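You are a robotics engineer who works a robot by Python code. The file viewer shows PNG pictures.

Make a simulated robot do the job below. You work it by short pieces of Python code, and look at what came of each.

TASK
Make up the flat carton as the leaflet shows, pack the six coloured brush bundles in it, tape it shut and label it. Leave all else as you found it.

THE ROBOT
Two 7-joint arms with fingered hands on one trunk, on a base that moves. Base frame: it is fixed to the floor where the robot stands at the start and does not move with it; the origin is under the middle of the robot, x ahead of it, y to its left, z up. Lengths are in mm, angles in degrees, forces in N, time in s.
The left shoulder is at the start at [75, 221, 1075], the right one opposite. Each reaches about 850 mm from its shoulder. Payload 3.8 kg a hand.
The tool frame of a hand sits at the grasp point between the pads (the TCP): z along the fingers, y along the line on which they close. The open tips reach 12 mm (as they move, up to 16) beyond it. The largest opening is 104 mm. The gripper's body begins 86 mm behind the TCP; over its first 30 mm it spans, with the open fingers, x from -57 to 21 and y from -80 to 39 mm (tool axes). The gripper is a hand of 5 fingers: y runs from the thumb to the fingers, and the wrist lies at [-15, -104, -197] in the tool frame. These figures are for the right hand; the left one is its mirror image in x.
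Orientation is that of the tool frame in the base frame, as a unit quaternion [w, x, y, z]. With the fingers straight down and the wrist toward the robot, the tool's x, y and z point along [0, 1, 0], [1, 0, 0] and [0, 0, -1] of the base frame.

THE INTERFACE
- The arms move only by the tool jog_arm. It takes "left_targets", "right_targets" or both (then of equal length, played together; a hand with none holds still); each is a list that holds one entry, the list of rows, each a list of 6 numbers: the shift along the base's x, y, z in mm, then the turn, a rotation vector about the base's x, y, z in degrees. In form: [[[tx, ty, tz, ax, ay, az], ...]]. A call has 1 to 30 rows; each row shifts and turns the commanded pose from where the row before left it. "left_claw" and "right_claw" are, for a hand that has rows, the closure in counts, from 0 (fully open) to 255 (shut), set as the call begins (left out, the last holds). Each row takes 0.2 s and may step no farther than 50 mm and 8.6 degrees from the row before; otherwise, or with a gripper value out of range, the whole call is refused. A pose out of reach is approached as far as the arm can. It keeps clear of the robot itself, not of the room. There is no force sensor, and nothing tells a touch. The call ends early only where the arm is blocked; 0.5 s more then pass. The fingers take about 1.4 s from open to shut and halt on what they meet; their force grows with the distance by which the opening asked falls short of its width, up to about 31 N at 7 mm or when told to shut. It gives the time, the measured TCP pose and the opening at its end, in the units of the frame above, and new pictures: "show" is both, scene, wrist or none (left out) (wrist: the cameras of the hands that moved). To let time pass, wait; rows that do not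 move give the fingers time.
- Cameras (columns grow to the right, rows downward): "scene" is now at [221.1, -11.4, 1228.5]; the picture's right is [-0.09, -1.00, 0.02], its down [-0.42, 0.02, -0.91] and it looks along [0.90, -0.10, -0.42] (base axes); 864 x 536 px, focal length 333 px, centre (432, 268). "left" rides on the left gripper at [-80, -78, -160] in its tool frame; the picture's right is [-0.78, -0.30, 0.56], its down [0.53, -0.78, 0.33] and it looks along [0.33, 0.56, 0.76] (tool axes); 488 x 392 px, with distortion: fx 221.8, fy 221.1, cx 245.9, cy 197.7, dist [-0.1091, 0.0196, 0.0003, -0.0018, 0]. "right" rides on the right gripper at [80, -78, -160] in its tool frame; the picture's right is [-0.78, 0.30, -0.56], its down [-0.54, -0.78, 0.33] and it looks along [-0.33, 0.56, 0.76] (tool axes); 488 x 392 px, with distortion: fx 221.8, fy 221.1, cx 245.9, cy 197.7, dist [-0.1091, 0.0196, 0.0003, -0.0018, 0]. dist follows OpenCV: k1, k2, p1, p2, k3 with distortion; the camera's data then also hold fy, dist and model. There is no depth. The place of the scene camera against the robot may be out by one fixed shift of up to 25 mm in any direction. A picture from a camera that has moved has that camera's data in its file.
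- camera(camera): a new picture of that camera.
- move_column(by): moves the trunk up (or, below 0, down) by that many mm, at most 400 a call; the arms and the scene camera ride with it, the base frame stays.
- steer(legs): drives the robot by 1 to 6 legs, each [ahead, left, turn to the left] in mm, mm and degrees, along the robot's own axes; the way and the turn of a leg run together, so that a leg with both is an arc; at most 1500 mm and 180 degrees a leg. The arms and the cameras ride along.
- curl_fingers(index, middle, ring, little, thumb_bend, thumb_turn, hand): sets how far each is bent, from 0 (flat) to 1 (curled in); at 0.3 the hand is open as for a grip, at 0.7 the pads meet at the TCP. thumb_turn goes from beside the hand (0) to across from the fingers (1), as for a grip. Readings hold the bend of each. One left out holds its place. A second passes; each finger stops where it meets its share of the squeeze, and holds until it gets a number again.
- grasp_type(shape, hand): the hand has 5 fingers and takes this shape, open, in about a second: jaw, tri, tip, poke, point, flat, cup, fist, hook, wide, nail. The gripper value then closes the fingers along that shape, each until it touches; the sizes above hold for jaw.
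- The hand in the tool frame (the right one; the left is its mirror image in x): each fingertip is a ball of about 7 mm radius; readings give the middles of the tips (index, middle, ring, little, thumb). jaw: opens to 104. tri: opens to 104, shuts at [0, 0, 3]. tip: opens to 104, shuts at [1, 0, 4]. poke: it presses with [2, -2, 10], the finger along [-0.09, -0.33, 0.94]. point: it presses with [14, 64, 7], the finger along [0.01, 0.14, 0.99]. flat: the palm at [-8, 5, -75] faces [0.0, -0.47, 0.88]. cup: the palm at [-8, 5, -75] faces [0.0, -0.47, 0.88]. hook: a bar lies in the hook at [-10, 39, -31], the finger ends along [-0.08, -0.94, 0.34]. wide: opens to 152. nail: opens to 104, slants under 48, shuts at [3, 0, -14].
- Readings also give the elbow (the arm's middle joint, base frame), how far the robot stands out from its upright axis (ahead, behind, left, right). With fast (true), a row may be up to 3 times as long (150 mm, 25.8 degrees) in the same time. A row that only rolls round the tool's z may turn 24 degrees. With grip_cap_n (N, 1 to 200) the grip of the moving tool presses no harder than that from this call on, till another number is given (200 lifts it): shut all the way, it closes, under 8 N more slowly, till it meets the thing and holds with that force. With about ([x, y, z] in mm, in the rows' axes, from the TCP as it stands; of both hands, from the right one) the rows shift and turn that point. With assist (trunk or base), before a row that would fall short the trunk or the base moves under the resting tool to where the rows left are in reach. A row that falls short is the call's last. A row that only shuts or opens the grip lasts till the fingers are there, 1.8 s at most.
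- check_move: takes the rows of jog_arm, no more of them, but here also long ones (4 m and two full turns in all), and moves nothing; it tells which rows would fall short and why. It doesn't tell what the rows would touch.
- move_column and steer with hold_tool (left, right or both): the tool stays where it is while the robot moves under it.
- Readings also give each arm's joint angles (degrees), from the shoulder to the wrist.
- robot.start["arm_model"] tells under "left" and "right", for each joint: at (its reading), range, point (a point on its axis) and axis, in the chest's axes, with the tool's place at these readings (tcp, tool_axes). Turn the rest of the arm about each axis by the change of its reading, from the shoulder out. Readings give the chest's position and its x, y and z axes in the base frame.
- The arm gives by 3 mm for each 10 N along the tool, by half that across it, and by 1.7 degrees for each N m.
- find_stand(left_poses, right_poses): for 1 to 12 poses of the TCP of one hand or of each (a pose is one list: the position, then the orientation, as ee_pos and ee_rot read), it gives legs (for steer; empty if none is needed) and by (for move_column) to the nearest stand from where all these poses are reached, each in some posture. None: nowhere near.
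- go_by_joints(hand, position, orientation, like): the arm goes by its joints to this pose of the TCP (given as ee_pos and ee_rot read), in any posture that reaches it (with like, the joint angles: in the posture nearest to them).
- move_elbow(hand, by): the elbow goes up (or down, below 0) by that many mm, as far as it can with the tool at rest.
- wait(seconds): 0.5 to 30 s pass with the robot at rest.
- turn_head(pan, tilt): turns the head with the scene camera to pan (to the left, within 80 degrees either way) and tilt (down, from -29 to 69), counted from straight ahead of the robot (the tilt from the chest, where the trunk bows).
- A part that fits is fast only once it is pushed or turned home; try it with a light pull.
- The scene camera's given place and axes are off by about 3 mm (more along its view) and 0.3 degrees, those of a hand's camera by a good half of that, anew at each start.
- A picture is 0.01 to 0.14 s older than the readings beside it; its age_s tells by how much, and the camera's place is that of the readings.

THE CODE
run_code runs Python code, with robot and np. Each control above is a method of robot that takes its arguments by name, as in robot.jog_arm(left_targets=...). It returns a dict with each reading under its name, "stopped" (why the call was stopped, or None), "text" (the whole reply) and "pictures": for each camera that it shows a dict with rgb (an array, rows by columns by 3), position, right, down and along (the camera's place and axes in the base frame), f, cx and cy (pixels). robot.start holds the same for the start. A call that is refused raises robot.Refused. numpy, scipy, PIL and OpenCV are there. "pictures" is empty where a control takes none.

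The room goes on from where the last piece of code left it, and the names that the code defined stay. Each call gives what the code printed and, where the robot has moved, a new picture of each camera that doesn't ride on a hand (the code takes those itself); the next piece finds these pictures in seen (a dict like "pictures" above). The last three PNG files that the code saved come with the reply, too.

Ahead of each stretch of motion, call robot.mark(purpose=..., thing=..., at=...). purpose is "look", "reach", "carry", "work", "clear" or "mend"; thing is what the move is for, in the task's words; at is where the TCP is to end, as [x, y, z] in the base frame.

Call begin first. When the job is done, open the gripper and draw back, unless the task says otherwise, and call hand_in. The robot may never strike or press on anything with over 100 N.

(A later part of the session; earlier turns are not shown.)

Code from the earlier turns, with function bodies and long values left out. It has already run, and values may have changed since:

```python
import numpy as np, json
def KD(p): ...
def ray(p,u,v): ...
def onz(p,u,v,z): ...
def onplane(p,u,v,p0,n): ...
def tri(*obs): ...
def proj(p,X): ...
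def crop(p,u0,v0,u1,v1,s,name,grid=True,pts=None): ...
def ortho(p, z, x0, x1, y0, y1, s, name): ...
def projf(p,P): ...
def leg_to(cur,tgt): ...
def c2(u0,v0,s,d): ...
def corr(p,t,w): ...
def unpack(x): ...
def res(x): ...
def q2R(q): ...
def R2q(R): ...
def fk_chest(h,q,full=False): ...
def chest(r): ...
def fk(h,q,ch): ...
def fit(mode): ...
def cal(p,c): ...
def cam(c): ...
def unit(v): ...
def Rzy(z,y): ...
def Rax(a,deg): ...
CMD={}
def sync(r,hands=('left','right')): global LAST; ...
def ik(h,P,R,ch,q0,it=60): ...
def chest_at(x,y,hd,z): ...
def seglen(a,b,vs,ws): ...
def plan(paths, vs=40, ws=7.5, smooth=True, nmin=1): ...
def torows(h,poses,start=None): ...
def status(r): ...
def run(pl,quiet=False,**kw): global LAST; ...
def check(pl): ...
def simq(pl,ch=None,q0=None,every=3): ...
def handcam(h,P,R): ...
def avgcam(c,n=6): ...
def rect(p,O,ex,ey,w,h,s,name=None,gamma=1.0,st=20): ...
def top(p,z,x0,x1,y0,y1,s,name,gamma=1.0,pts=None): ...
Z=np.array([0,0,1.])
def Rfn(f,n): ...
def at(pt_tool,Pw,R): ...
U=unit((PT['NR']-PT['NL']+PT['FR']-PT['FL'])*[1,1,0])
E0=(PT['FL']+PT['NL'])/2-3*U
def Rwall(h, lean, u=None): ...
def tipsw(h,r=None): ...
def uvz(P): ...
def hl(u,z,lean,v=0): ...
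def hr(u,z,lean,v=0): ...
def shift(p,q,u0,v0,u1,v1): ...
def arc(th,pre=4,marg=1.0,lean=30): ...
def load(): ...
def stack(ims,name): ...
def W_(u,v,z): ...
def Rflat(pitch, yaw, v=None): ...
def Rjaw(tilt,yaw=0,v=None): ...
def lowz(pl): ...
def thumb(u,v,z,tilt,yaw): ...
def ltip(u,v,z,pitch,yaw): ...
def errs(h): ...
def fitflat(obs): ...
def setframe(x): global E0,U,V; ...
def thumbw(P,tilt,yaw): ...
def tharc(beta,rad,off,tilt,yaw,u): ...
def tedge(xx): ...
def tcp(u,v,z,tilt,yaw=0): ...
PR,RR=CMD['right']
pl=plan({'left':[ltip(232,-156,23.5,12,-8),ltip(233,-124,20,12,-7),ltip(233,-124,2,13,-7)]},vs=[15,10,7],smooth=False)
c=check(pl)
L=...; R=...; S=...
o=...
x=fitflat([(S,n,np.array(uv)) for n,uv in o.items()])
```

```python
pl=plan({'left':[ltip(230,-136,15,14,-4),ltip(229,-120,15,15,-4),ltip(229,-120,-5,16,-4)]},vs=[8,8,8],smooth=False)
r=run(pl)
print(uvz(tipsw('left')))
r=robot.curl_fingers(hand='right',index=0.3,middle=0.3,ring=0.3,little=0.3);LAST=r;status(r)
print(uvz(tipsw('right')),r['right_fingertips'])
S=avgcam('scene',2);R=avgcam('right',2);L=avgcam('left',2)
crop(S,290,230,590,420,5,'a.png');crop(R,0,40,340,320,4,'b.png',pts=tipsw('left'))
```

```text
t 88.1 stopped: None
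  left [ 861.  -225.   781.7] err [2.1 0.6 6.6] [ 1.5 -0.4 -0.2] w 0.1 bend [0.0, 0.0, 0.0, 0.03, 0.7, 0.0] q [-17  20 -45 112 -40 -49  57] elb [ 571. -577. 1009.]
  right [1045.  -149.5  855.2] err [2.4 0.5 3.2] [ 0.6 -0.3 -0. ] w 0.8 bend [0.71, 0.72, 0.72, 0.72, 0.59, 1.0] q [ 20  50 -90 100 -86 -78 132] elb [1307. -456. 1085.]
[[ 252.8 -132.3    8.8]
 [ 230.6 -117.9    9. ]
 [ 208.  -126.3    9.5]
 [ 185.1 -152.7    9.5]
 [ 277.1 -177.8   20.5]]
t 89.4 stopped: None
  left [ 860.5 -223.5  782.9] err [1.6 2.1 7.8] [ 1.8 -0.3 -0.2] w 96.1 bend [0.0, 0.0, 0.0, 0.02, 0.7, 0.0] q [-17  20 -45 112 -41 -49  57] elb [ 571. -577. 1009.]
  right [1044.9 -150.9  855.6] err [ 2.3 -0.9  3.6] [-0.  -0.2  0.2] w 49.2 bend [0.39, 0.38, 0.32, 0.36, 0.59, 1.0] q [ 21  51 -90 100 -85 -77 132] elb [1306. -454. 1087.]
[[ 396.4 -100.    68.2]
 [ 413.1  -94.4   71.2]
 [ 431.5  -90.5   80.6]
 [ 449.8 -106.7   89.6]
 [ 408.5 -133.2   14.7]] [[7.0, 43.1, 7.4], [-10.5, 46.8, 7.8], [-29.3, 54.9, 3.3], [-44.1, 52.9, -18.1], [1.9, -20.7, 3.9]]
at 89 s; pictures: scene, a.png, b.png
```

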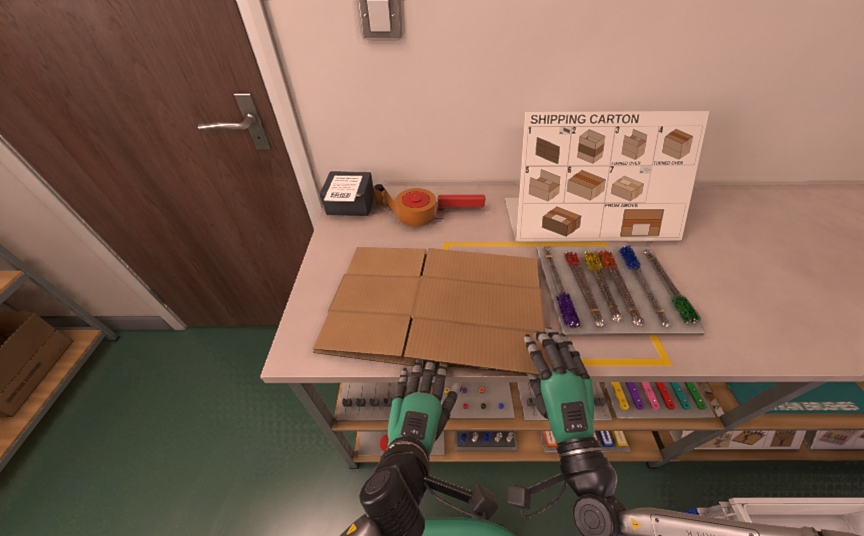

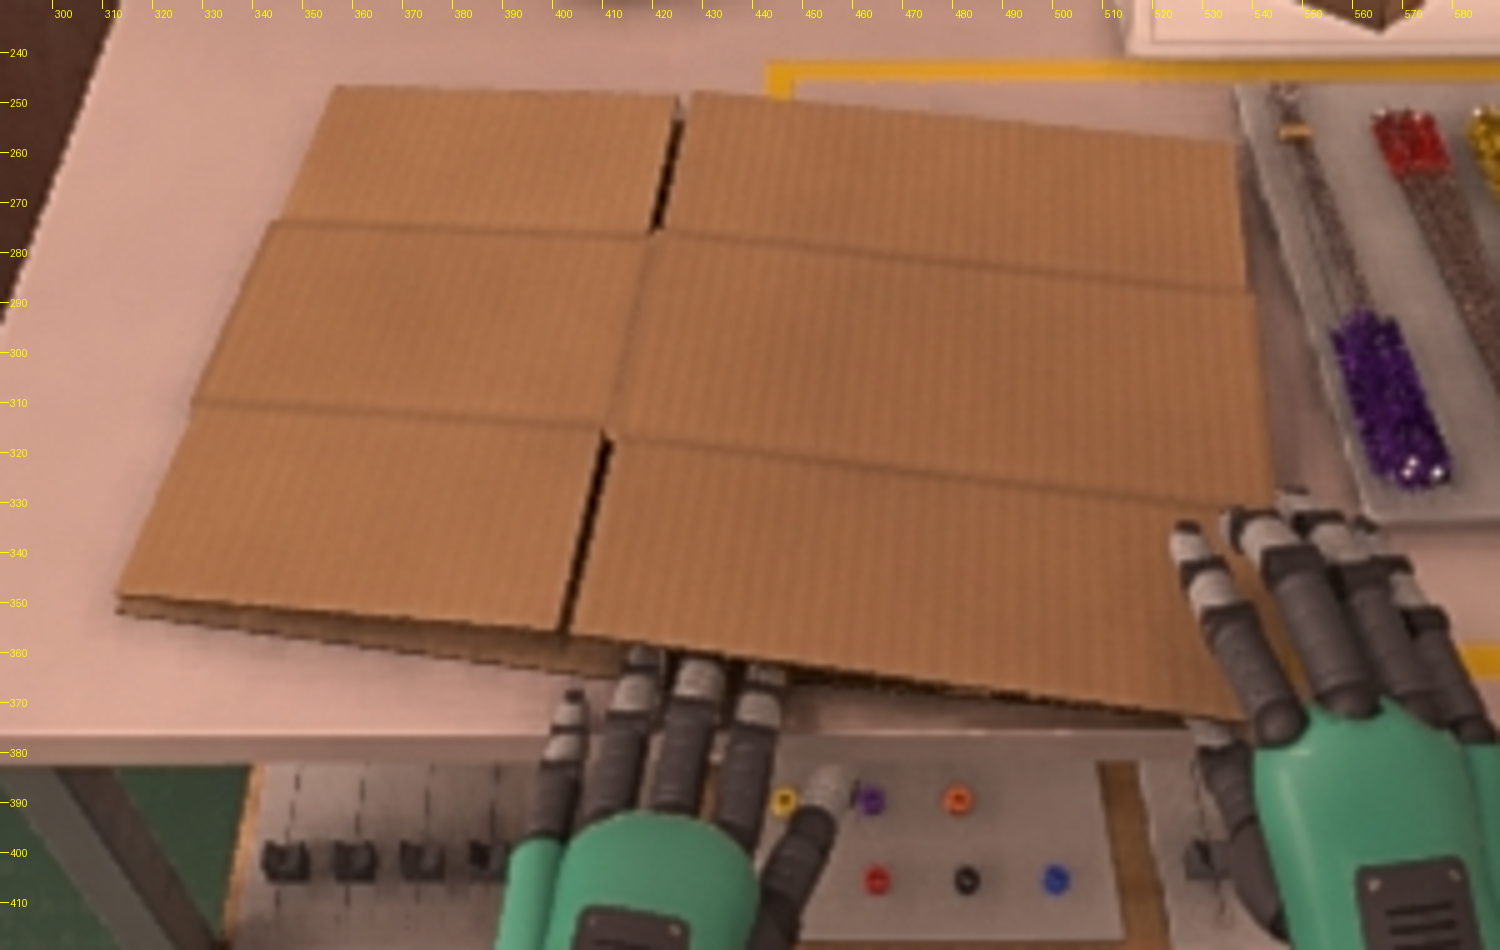

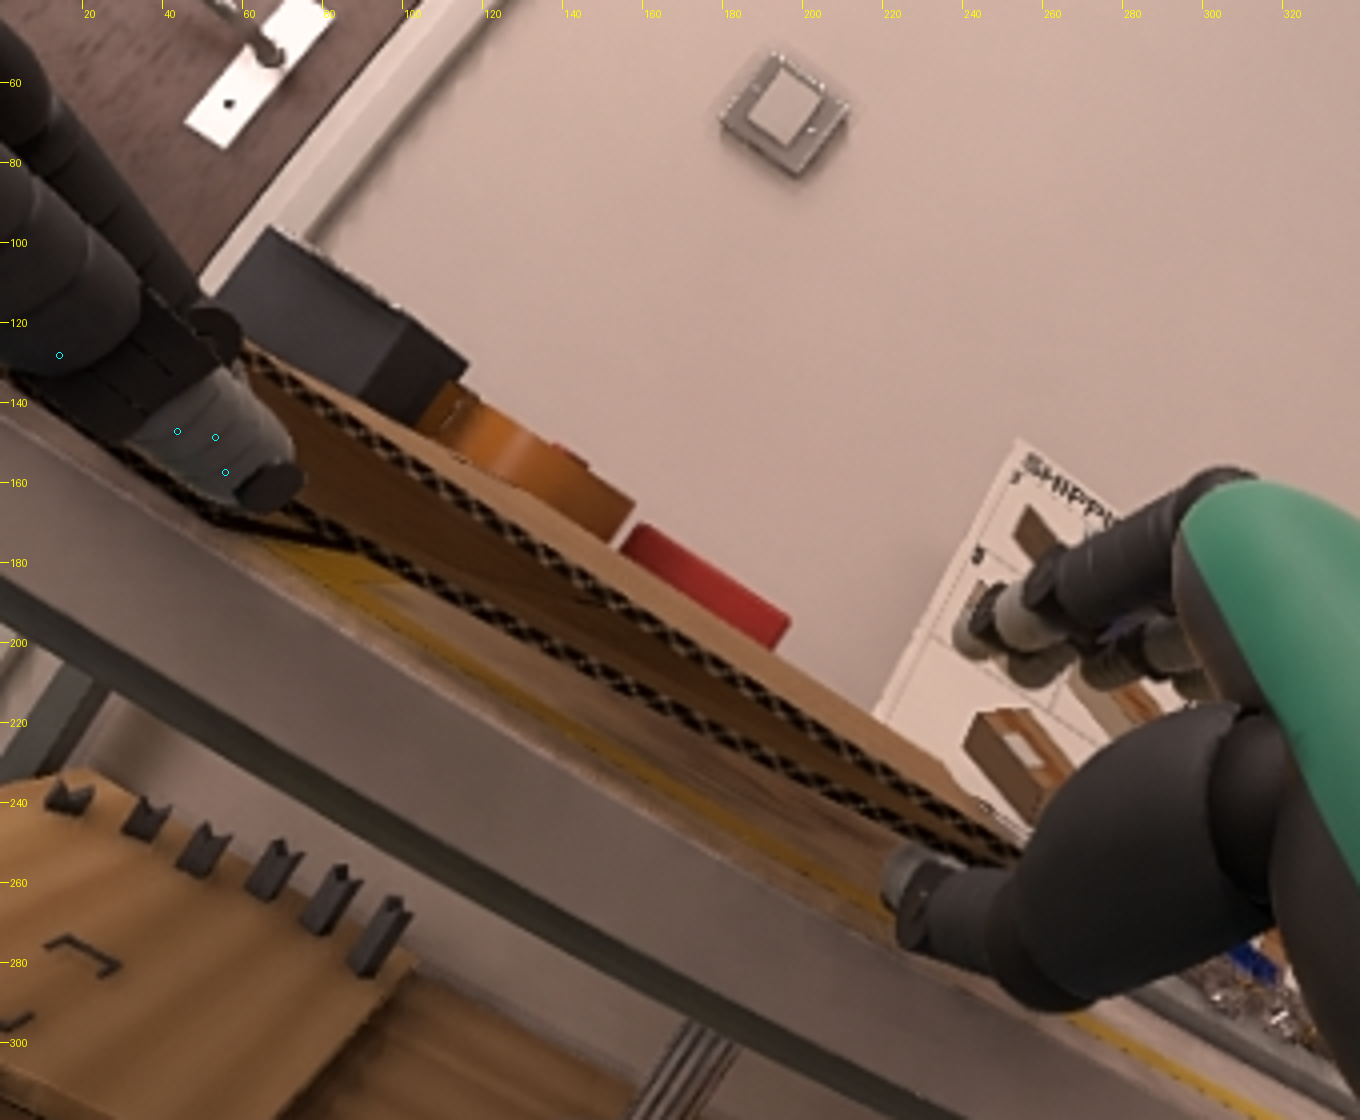

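```python
o=c2(290,230,5,dict(FL=(335,86),lnn=(190,404),lfn=(272,221)))
ob=[(S,n,np.array(uv)) for n,uv in o.items()]
A=onz(S,313.2,351.7,822);Bq=onz(S,412,365,822);Cq=onz(S,356.5,246.7,827);Dq=onz(S,327.5,310.3,827);Eq=onz(S,343.9,273.7,827)
print(A,Bq,Cq,Dq,Eq)
u_=unit((Bq-A)*[1,1,0]);v_=unit((Cq-A)*[1,1,0]);ang=(np.degrees(np.arctan2(u_[1],u_[0]))+np.degrees(np.arctan2(v_[1],v_[0]))-90)/2
Uq=Rax(Z,ang).apply([1,0,0]);e0=(A+Cq)/2-3*Uq+1.5*np.cross(Z,Uq);setframe([e0[0],e0[1],ang]);print(E0,ang)
print(uvz(tipsw('left')),uvz(tipsw('right'))[4])
TT=np.array([1.5,-20.,3.3]);PR,RR=CMD['right'];t0=uvz(PR+RR.apply(TT))[0];print(t0)
th0=5.0
def tharc2(th,dyaw,dtilt=0):
    rel=np.array([t0[0]-260,t0[2]+3-3]);a=np.radians(th-th0)
    p=np.array([[np.cos(a),-np.sin(a)],[np.sin(a),np.cos(a)]])@rel
    return at(TT,W_(260+p[0],t0[1]+2,p[1]),Rax(Z,dyaw)*Rax(U,dtilt)*RR)
pl=plan({'right':[tharc2(10,8),tharc2(17,16),tharc2(24,22),tharc2(30,25)]},vs=12)
c=check(pl)
if 'fall short' not in c['text']:
    robot.mark(purpose="work",thing="flat carton",at=[float(a) for a in pl['right'][-1][0]])
    r=run(pl)
    S=avgcam('scene',2);R=avgcam('right',2);L=avgcam('left',2)
    crop(S,290,190,590,420,5,'a.png');crop(R,0,40,340,392,3,'b.png');crop(L,50,0,450,260,3.5,'c.png')
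```

```text
[ 643.4 -101.6  822. ] [ 832.1 -134.3  822. ] [690.7 183.5 827. ] [654.5  -8.9 827. ] [673.1  93.6 827. ]
[664.3  42.9 821. ] -9.625745481571045
[[ 251.5 -142.6    9.4]
 [ 228.4 -130.3    8. ]
 [ 205.9 -140.3    9.2]
 [ 185.2 -166.4   11.2]
 [ 278.6 -186.    21.9]] [ 407.7 -134.6   14.7]
[ 405.5 -134.2   12. ]
6 rows; every row is in reach
right fingertips at the last pose, as now bent (base frame): [[1003.0, -126.0, 949.0], [1017.0, -114.0, 952.0], [1033.0, -106.0, 962.0], [1054.0, -115.0, 970.0], [1026.0, -154.0, 896.0]]
t 91.1 stopped: None
  left [ 860.7 -222.7  782.4] err [1.8 2.9 7.3] [ 2.  -0.6 -0.3] w 96.1 bend [0.02, 0.0, 0.01, 0.02, 0.7, 0.0] q [-17  20 -45 112 -41 -49  57] elb [ 571. -577. 1009.]
  right [1022.7 -145.5  914.8] err [ 1.4 -0.3  2.4] [-0.2 -0.5  0. ] w 53.3 bend [0.37, 0.3, 0.3, 0.33, 0.52, 1.0] q [  33   65  -95  110 -100  -57  148] elb [1354. -447. 1156.]
at 91 s; pictures: scene, a.png, b.png, c.png
```

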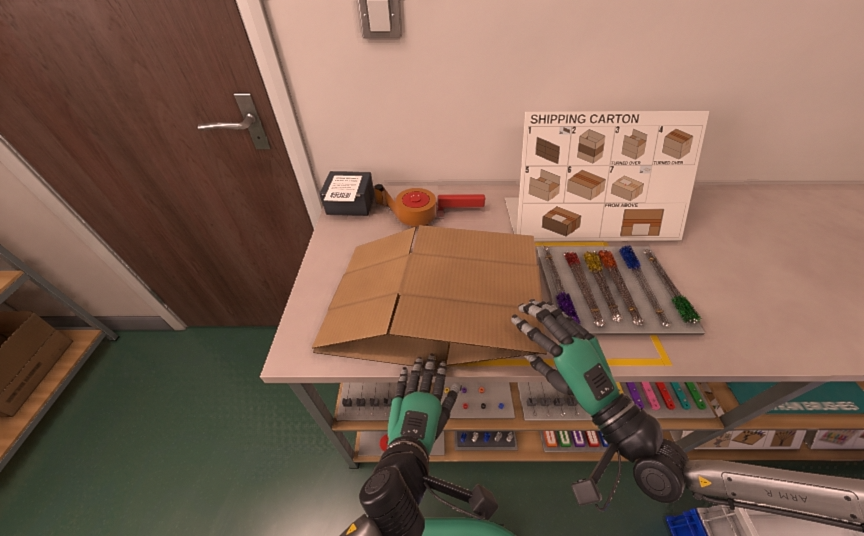

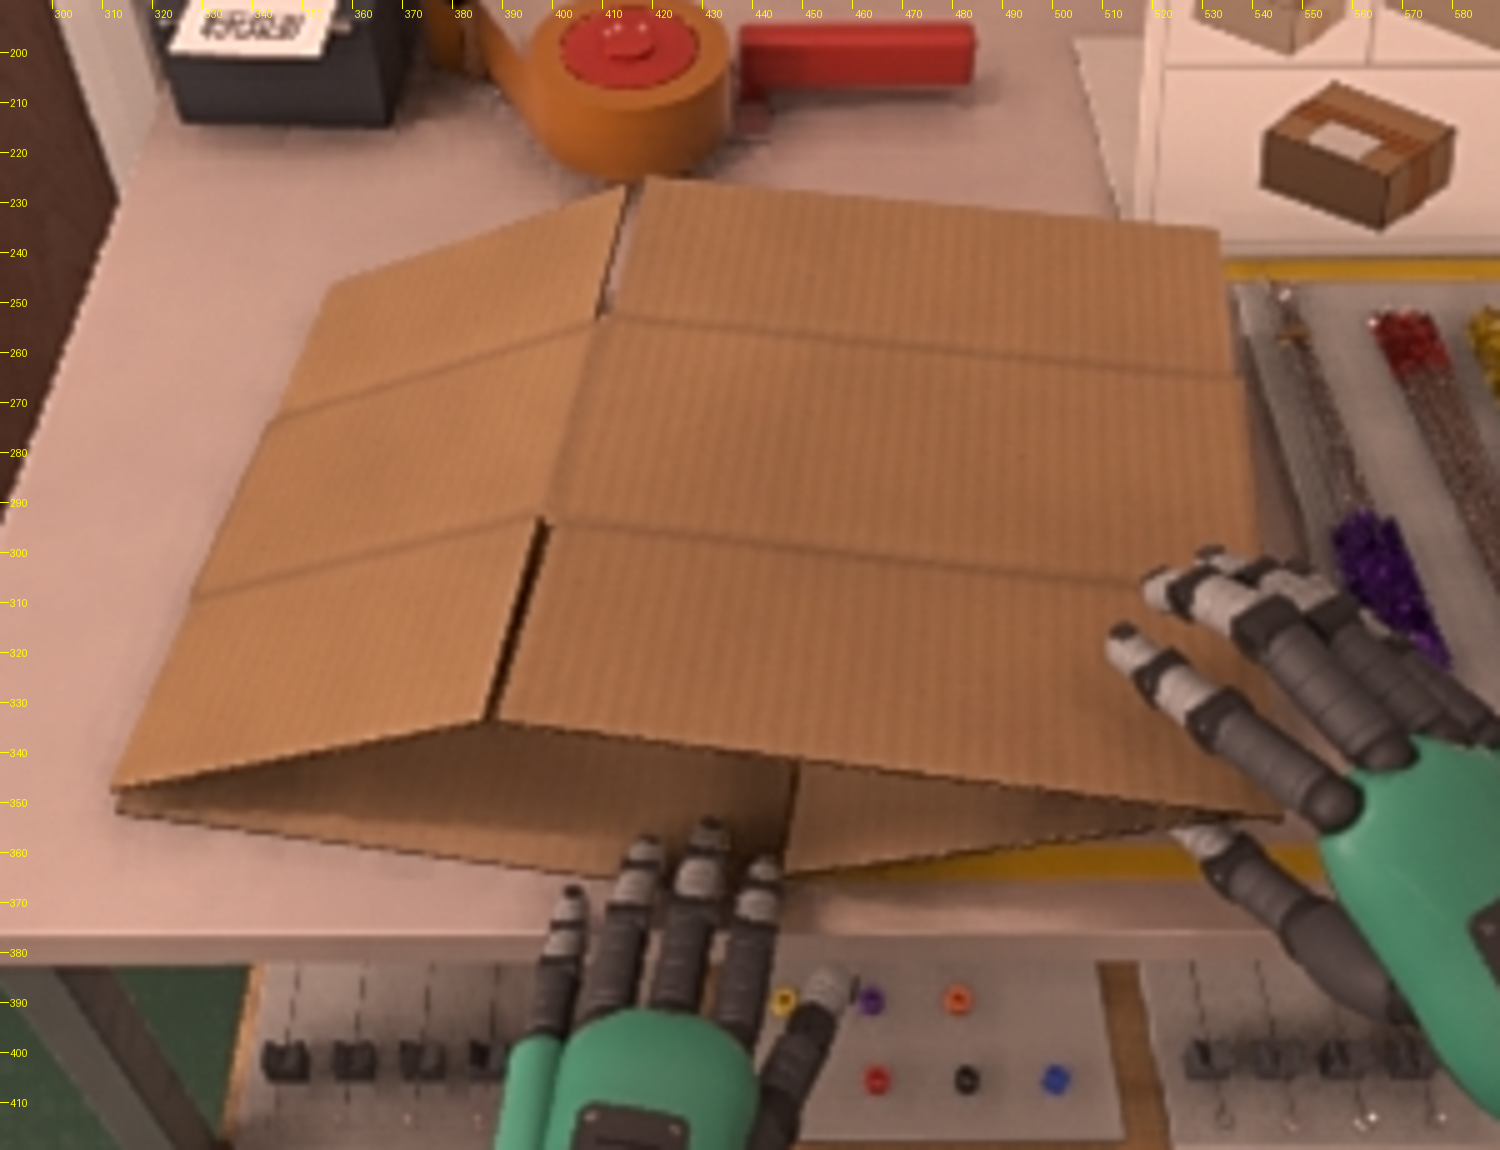

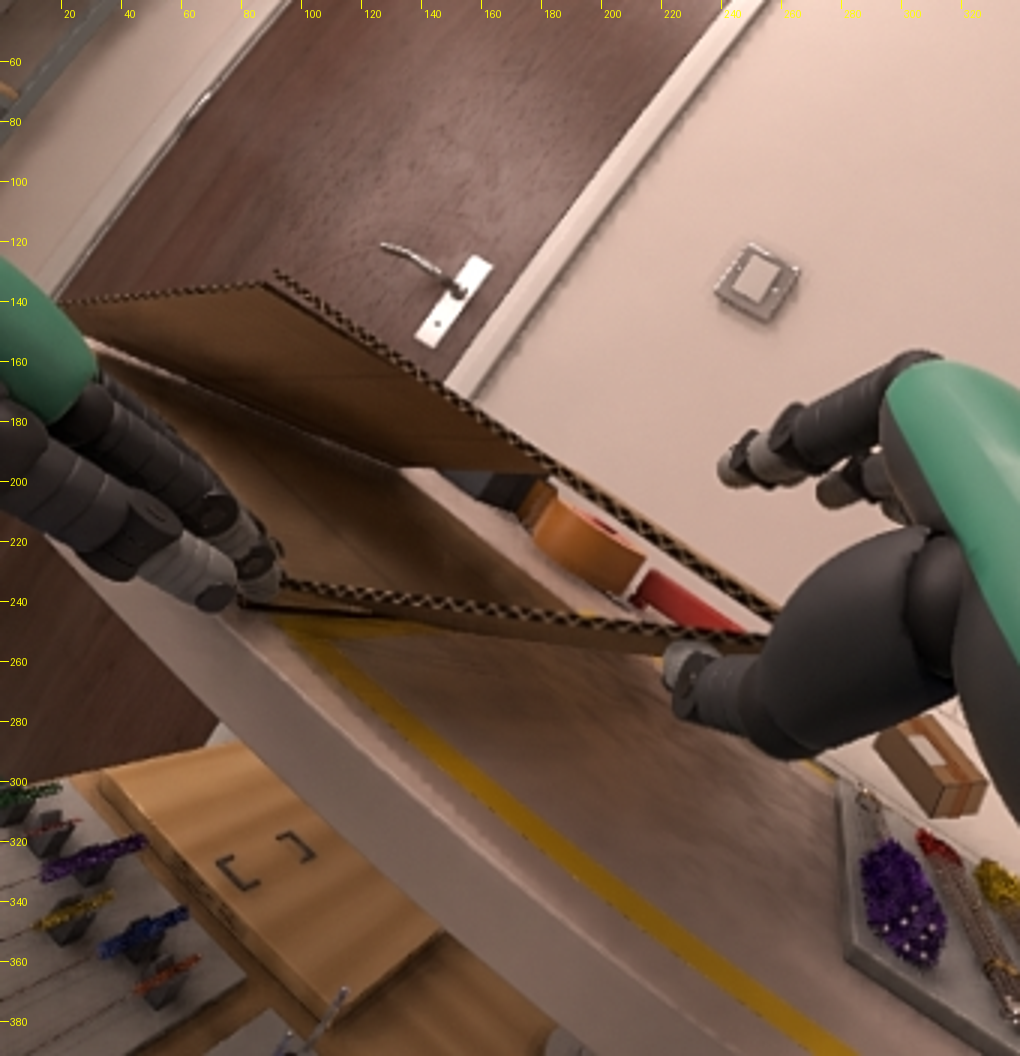

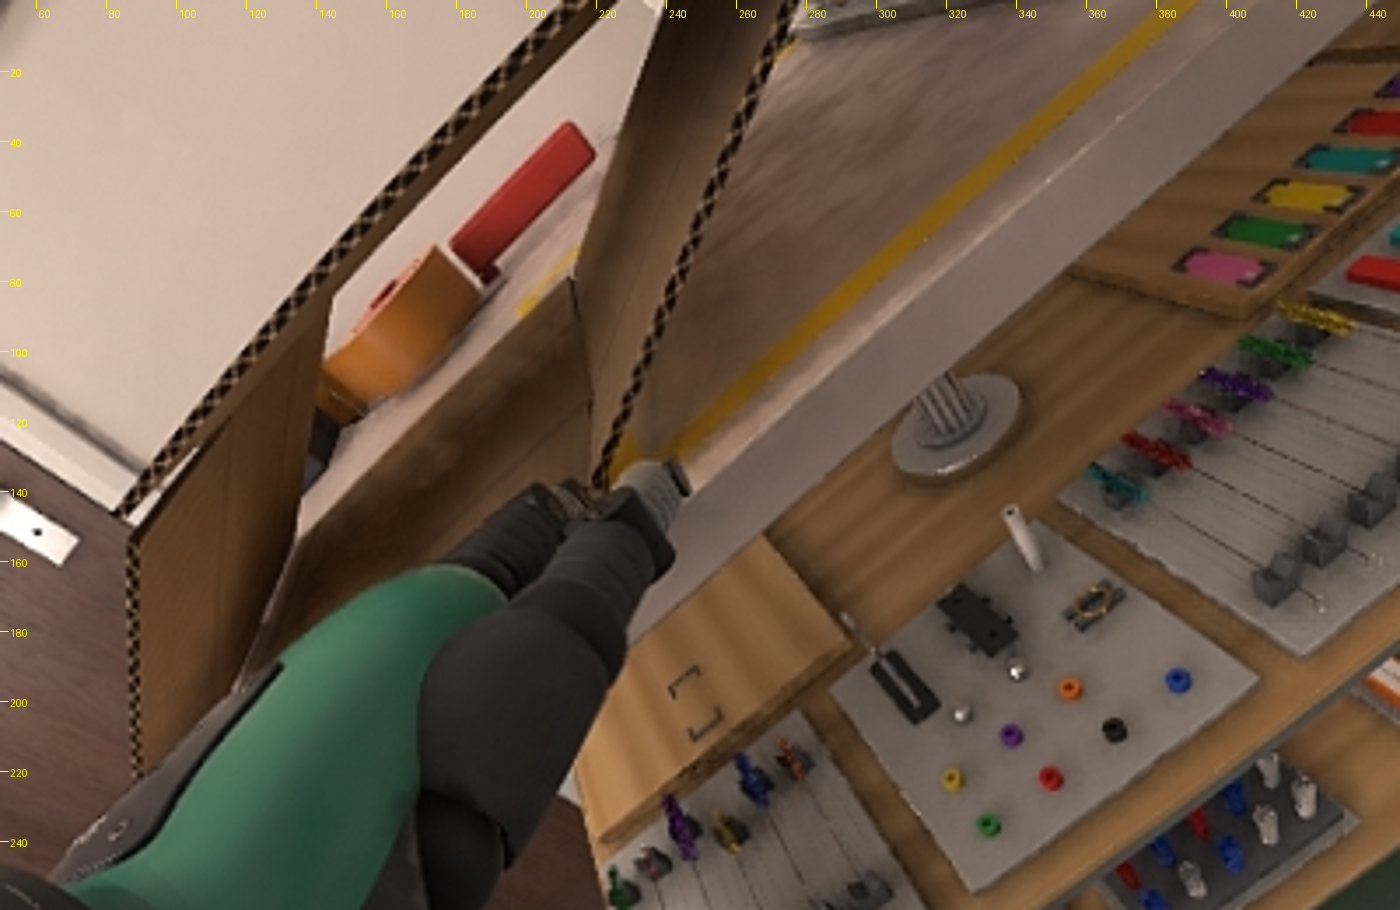

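```python
def tharc2(th,dyaw,dv=2,dr=0,dtilt=0):
    rel=np.array([t0[0]-260+dr,t0[2]]);a=np.radians(th-th0)
    p=np.array([[np.cos(a),-np.sin(a)],[np.sin(a),np.cos(a)]])@rel
    return at(TT,W_(260+p[0],t0[1]+dv,p[1]),Rax(Z,dyaw)*Rax(U,dtilt)*RR)
pl=plan({'right':[tharc2(40,27,10,-2),tharc2(52,28,20,-4),tharc2(65,28,28,-6)]},vs=18)
c=check(pl)
if 'fall short' not in c['text']:
    r=run(pl)
    S=avgcam('scene',2);R=avgcam('right',2);L=avgcam('left',2)
    crop(S,290,170,590,420,4.5,'a.png');crop(R,0,40,340,392,3,'b.png');crop(L,0,0,450,300,3,'c.png')
```

```text
6 rows; every row is in reach
right fingertips at the last pose, as now bent (base frame): [[939.0, -89.0, 1006.0], [951.0, -75.0, 1017.0], [968.0, -68.0, 1019.0], [990.0, -76.0, 1025.0], [965.0, -118.0, 949.0]]
t 92.8 stopped: None
  left [ 860.5 -222.8  782. ] err [1.6 2.8 6.9] [ 1.9 -0.5 -0.2] w 96.1 bend [0.0, 0.0, 0.01, 0.02, 0.7, 0.0] q [-17  20 -45 112 -41 -49  57] elb [ 571. -577. 1009.]
  right [ 959.4 -110.6  972.2] err [ 0.6 -2.2  5.4] [-0.1 -0.3  0. ] w 53.3 bend [0.37, 0.3, 0.3, 0.33, 0.59, 1.0] q [ 38  62 -89 116 -90 -46 139] elb [1341. -426. 1146.]
at 93 s; pictures: scene, a.png, b.png, c.png
```

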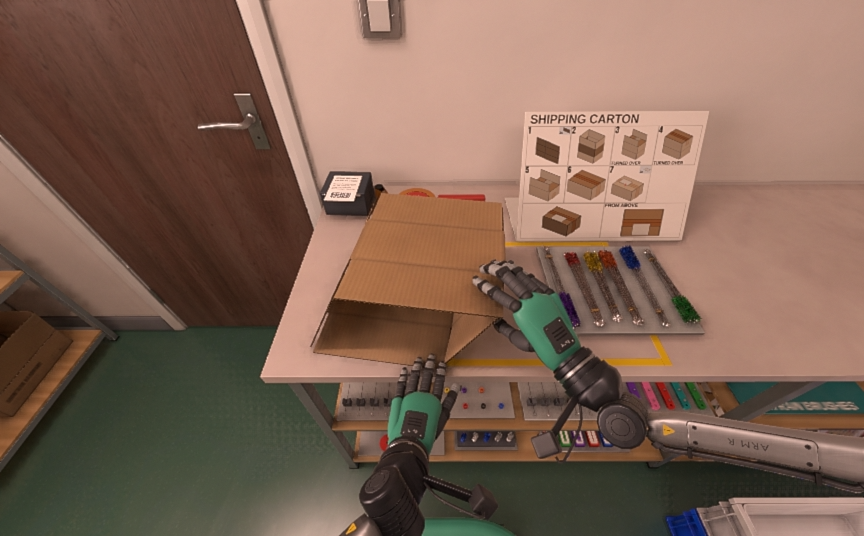

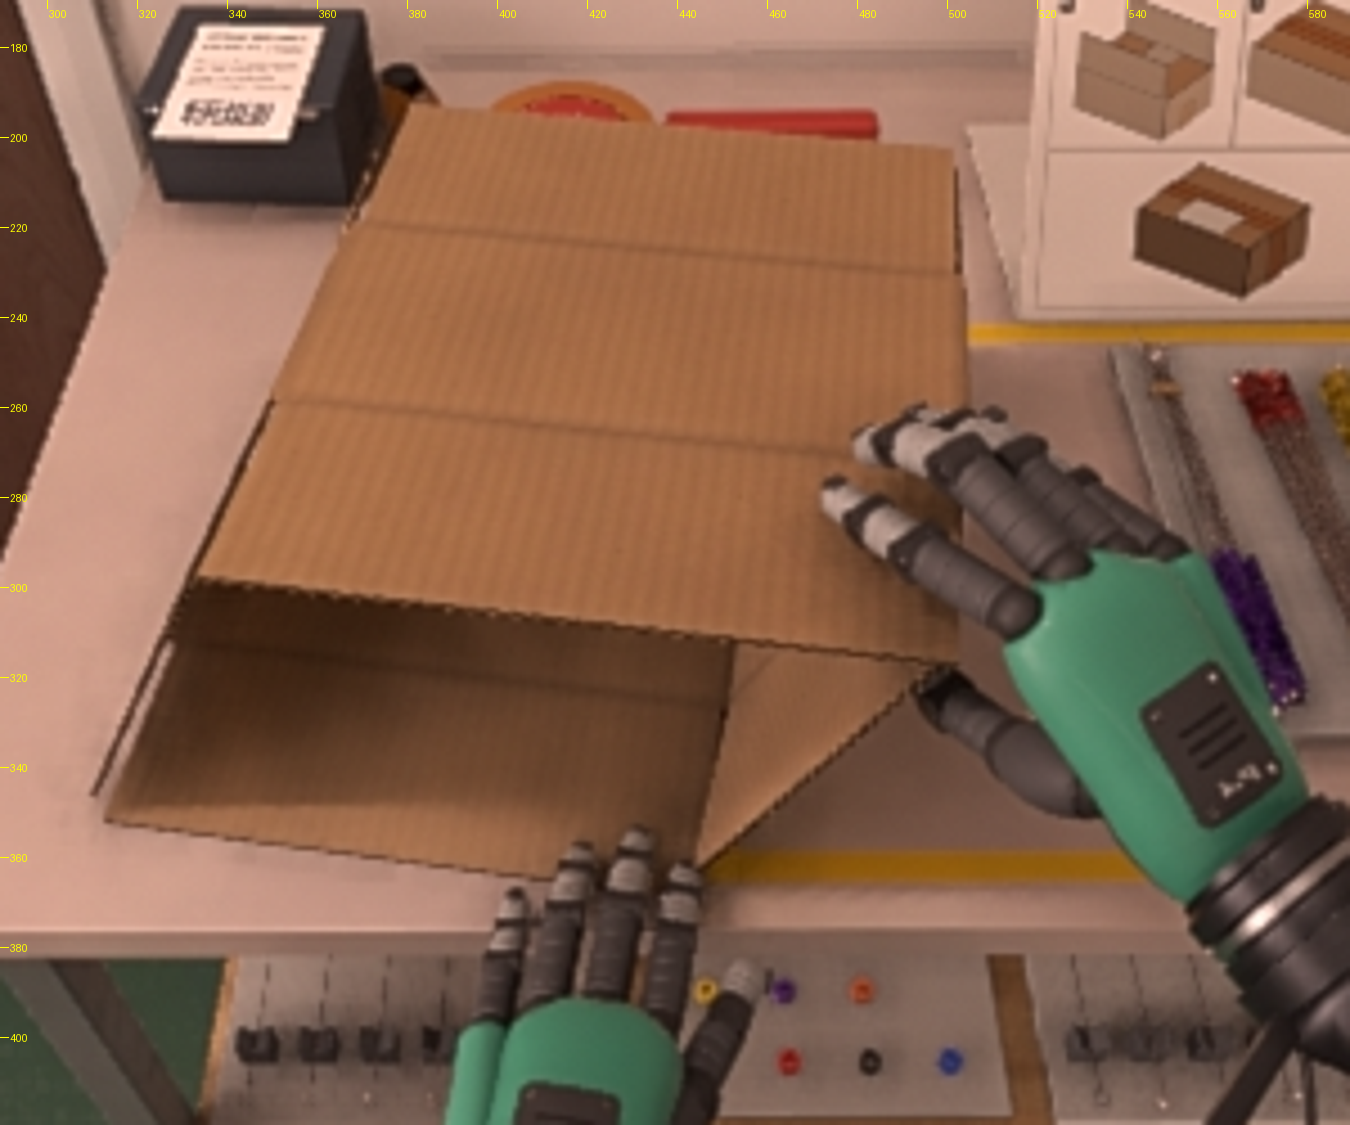

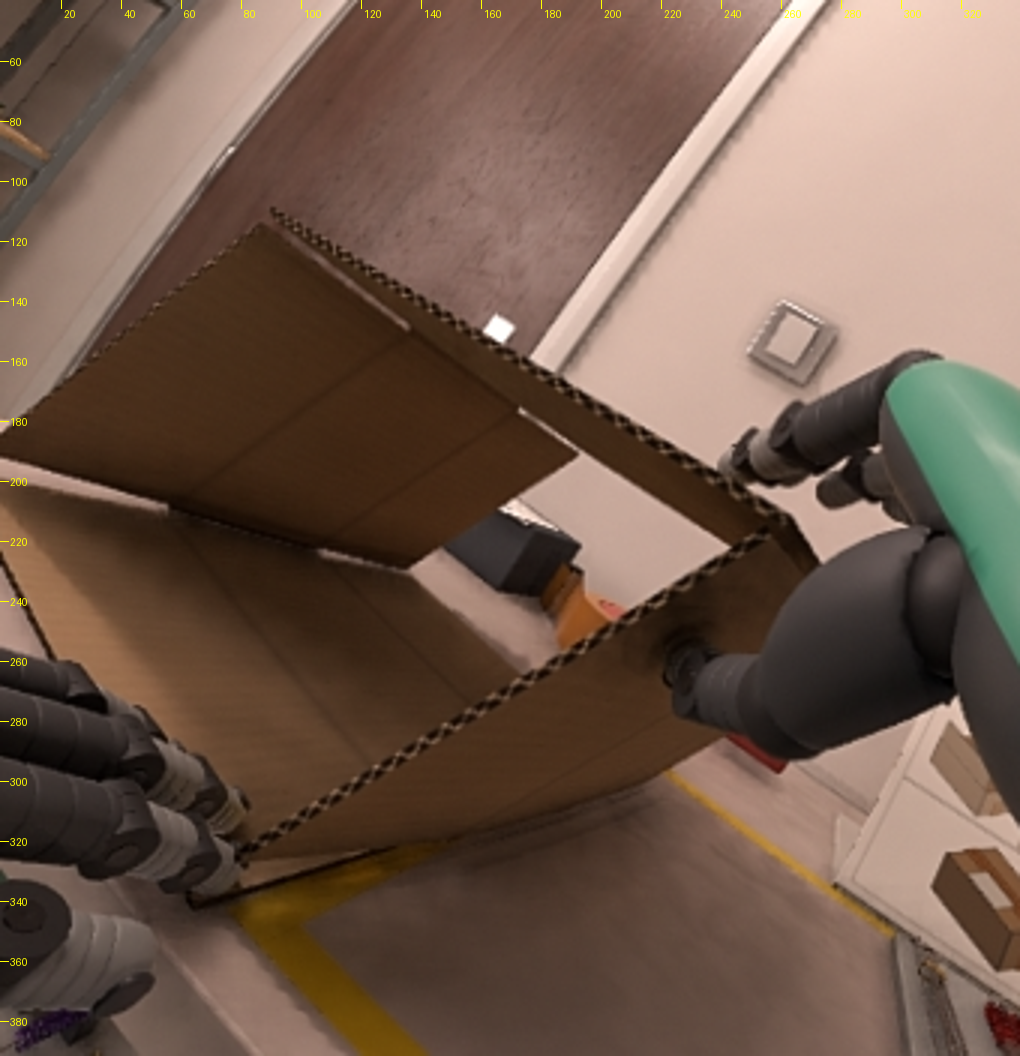

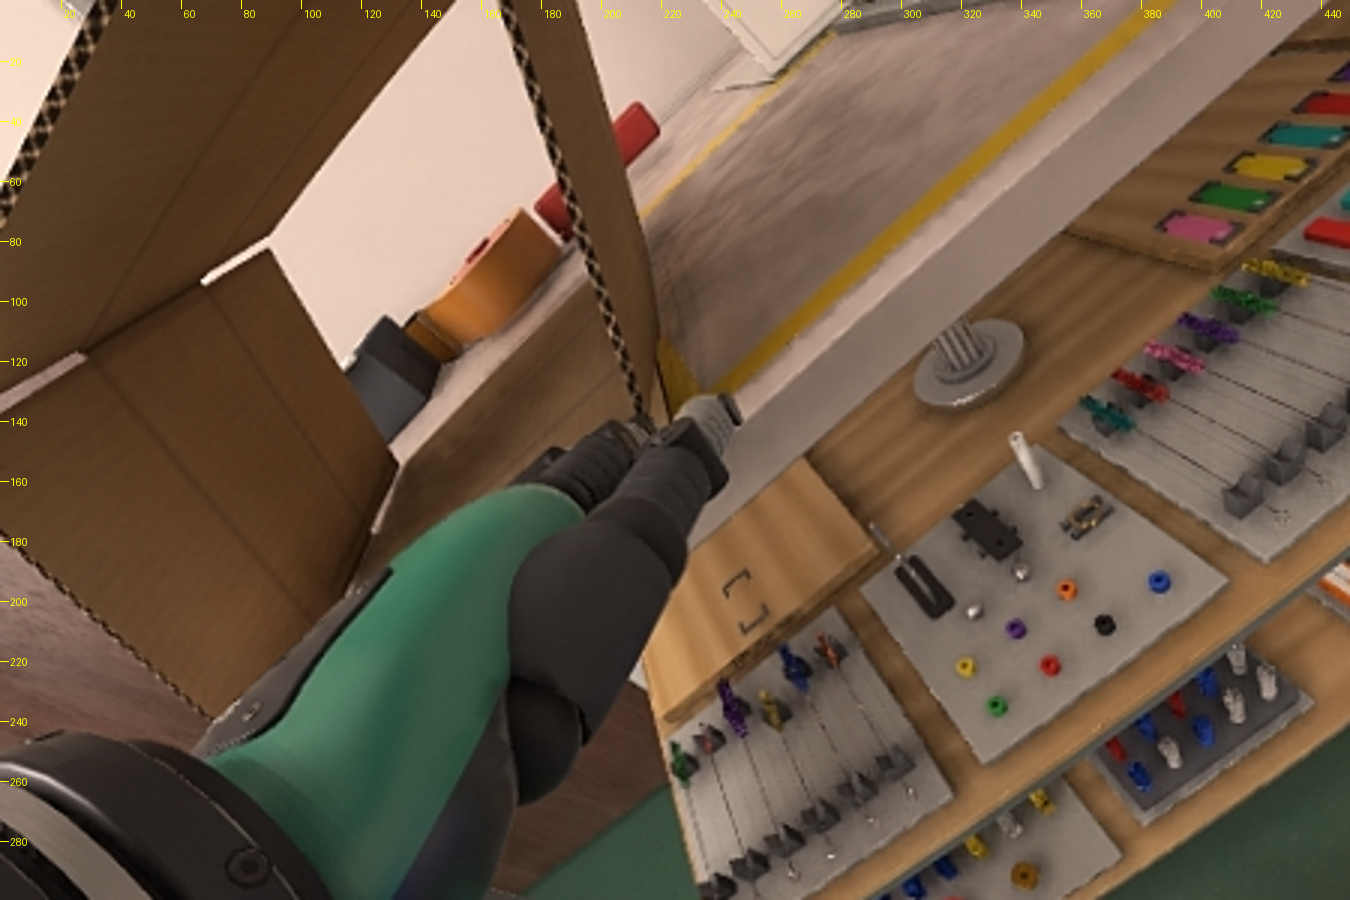

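```python
import inspect
ps=cam('scene'); pl_=cam('left'); pr_=cam('right')
from PIL import Image
Image.fromarray(ps['rgb']).resize((1728,1072),Image.LANCZOS).save('s.png')
Image.fromarray(pl_['rgb']).resize((976,784),Image.LANCZOS).save('l.png')
Image.fromarray(pr_['rgb']).resize((976,784),Image.LANCZOS).save('r.png')
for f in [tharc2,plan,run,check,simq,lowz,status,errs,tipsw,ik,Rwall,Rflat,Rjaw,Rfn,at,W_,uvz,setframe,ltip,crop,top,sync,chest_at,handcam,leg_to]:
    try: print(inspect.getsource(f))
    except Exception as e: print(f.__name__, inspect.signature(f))
print(CMD)
```

```text
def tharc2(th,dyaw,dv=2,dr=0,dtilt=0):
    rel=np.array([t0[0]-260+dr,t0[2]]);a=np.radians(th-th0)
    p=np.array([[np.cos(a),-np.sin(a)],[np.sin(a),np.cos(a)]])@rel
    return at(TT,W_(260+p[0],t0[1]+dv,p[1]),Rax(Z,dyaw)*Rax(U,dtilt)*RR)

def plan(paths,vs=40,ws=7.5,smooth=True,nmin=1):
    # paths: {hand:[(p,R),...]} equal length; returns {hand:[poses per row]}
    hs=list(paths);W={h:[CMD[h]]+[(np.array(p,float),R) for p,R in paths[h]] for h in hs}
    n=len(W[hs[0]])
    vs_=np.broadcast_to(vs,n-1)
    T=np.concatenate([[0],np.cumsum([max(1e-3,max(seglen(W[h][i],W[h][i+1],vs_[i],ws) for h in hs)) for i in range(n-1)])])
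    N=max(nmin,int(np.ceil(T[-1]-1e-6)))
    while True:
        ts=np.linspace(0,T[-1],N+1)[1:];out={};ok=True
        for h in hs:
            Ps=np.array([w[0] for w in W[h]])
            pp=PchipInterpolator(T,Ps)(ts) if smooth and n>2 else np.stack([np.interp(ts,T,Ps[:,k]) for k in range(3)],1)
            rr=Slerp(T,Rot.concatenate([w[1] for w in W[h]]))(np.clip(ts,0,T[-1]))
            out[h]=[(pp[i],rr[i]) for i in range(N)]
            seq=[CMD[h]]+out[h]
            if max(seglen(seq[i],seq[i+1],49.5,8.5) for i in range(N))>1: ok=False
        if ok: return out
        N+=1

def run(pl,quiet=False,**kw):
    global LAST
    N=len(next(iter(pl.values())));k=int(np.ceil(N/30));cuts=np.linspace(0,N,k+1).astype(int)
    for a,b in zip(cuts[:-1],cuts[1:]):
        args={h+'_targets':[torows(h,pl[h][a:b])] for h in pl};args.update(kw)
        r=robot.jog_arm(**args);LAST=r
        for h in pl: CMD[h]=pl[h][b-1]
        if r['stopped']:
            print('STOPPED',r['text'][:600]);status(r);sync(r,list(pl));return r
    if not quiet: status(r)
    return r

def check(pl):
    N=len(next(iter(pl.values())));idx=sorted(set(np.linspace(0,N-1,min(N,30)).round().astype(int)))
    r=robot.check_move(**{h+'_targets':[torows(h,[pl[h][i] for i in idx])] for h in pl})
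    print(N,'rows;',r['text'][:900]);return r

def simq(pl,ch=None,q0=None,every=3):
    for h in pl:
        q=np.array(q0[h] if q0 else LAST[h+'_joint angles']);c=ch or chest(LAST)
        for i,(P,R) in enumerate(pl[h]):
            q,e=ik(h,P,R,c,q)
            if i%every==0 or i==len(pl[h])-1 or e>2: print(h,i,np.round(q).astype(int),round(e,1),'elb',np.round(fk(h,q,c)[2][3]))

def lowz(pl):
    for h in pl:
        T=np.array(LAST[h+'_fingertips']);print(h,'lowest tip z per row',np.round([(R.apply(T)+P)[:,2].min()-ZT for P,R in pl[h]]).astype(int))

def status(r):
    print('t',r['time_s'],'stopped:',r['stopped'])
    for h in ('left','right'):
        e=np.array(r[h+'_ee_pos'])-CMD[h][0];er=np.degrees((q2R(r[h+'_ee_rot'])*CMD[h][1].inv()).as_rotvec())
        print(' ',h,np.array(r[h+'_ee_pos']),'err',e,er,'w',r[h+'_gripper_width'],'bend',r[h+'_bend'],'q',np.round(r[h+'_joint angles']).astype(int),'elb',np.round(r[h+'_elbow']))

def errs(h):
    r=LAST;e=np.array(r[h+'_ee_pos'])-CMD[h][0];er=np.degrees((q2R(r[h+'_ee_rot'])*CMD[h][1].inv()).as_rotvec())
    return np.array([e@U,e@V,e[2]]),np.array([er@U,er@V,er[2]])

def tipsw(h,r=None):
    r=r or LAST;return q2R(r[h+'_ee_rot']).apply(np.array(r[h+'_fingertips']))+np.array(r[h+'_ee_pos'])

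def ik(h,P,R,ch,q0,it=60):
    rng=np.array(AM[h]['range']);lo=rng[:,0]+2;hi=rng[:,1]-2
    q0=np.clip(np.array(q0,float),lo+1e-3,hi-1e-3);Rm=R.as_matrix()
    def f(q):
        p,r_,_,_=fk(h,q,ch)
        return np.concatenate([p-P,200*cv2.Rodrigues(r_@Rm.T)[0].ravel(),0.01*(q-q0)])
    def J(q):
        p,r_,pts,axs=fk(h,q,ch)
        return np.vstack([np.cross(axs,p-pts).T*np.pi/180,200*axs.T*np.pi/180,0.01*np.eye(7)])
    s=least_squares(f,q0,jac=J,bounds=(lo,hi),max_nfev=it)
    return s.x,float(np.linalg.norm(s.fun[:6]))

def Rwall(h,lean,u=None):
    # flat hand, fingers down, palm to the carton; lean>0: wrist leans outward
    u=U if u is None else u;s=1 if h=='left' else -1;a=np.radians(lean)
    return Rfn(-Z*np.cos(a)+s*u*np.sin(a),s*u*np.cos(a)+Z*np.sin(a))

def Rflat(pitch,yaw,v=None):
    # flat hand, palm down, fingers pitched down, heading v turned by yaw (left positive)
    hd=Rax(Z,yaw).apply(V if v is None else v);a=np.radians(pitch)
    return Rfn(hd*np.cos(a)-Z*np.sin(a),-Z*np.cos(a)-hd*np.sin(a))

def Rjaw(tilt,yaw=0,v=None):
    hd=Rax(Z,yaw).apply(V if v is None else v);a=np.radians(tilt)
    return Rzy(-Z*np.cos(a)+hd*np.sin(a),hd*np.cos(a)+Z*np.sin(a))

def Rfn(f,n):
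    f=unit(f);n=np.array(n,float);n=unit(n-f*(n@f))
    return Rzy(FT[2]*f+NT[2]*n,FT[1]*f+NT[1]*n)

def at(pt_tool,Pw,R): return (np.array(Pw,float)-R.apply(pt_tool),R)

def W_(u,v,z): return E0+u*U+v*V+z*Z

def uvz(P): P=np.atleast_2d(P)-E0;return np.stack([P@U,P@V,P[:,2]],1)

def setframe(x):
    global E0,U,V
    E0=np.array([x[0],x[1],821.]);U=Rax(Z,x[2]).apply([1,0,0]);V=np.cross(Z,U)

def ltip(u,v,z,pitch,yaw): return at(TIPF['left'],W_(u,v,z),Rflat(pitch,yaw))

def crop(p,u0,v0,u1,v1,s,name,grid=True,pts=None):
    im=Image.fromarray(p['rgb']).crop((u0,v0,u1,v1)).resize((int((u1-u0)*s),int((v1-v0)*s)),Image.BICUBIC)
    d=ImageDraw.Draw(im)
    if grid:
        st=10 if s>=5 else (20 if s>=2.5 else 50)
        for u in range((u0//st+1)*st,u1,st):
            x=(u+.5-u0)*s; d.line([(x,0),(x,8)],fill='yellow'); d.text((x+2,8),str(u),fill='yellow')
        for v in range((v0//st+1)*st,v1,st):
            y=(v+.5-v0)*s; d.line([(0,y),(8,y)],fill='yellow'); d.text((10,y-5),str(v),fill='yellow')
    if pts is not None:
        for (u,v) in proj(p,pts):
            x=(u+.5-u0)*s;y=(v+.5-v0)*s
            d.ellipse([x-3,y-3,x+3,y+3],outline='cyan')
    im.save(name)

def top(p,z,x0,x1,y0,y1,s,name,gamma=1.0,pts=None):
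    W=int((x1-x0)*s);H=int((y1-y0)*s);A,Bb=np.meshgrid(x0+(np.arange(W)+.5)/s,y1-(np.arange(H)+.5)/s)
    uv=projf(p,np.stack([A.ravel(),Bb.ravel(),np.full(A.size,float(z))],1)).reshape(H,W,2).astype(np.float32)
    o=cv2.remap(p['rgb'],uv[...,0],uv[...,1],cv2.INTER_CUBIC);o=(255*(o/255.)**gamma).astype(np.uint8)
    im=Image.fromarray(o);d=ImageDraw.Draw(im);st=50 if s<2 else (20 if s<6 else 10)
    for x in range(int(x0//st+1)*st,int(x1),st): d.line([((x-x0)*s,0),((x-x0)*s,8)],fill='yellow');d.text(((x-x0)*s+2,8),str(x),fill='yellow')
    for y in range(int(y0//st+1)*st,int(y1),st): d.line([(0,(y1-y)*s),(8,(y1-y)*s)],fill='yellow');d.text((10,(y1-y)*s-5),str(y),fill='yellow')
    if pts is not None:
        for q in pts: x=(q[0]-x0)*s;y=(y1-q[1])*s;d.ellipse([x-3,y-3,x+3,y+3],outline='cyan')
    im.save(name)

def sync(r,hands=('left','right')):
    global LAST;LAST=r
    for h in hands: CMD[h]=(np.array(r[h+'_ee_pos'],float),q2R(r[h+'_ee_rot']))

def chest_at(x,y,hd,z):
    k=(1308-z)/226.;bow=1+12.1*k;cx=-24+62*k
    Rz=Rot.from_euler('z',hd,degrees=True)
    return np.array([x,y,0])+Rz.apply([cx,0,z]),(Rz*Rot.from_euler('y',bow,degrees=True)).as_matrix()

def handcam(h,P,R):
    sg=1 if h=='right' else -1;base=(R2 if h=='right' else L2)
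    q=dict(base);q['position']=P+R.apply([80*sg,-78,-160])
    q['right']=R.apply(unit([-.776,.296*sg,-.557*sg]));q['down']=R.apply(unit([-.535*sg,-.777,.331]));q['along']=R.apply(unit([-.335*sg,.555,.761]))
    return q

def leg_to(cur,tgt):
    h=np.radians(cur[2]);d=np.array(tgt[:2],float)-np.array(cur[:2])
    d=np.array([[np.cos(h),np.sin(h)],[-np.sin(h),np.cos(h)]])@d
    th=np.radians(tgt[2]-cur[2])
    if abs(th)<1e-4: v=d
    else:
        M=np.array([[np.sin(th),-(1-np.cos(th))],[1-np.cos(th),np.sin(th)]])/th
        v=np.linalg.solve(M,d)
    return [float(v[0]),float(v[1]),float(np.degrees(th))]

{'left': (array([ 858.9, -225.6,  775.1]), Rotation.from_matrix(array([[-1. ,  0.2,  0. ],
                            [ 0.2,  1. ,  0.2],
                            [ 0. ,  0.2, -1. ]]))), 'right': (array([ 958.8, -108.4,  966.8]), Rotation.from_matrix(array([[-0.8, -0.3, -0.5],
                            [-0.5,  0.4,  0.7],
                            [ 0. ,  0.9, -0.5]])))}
at 93 s; pictures: s.png, l.png, r.png
```

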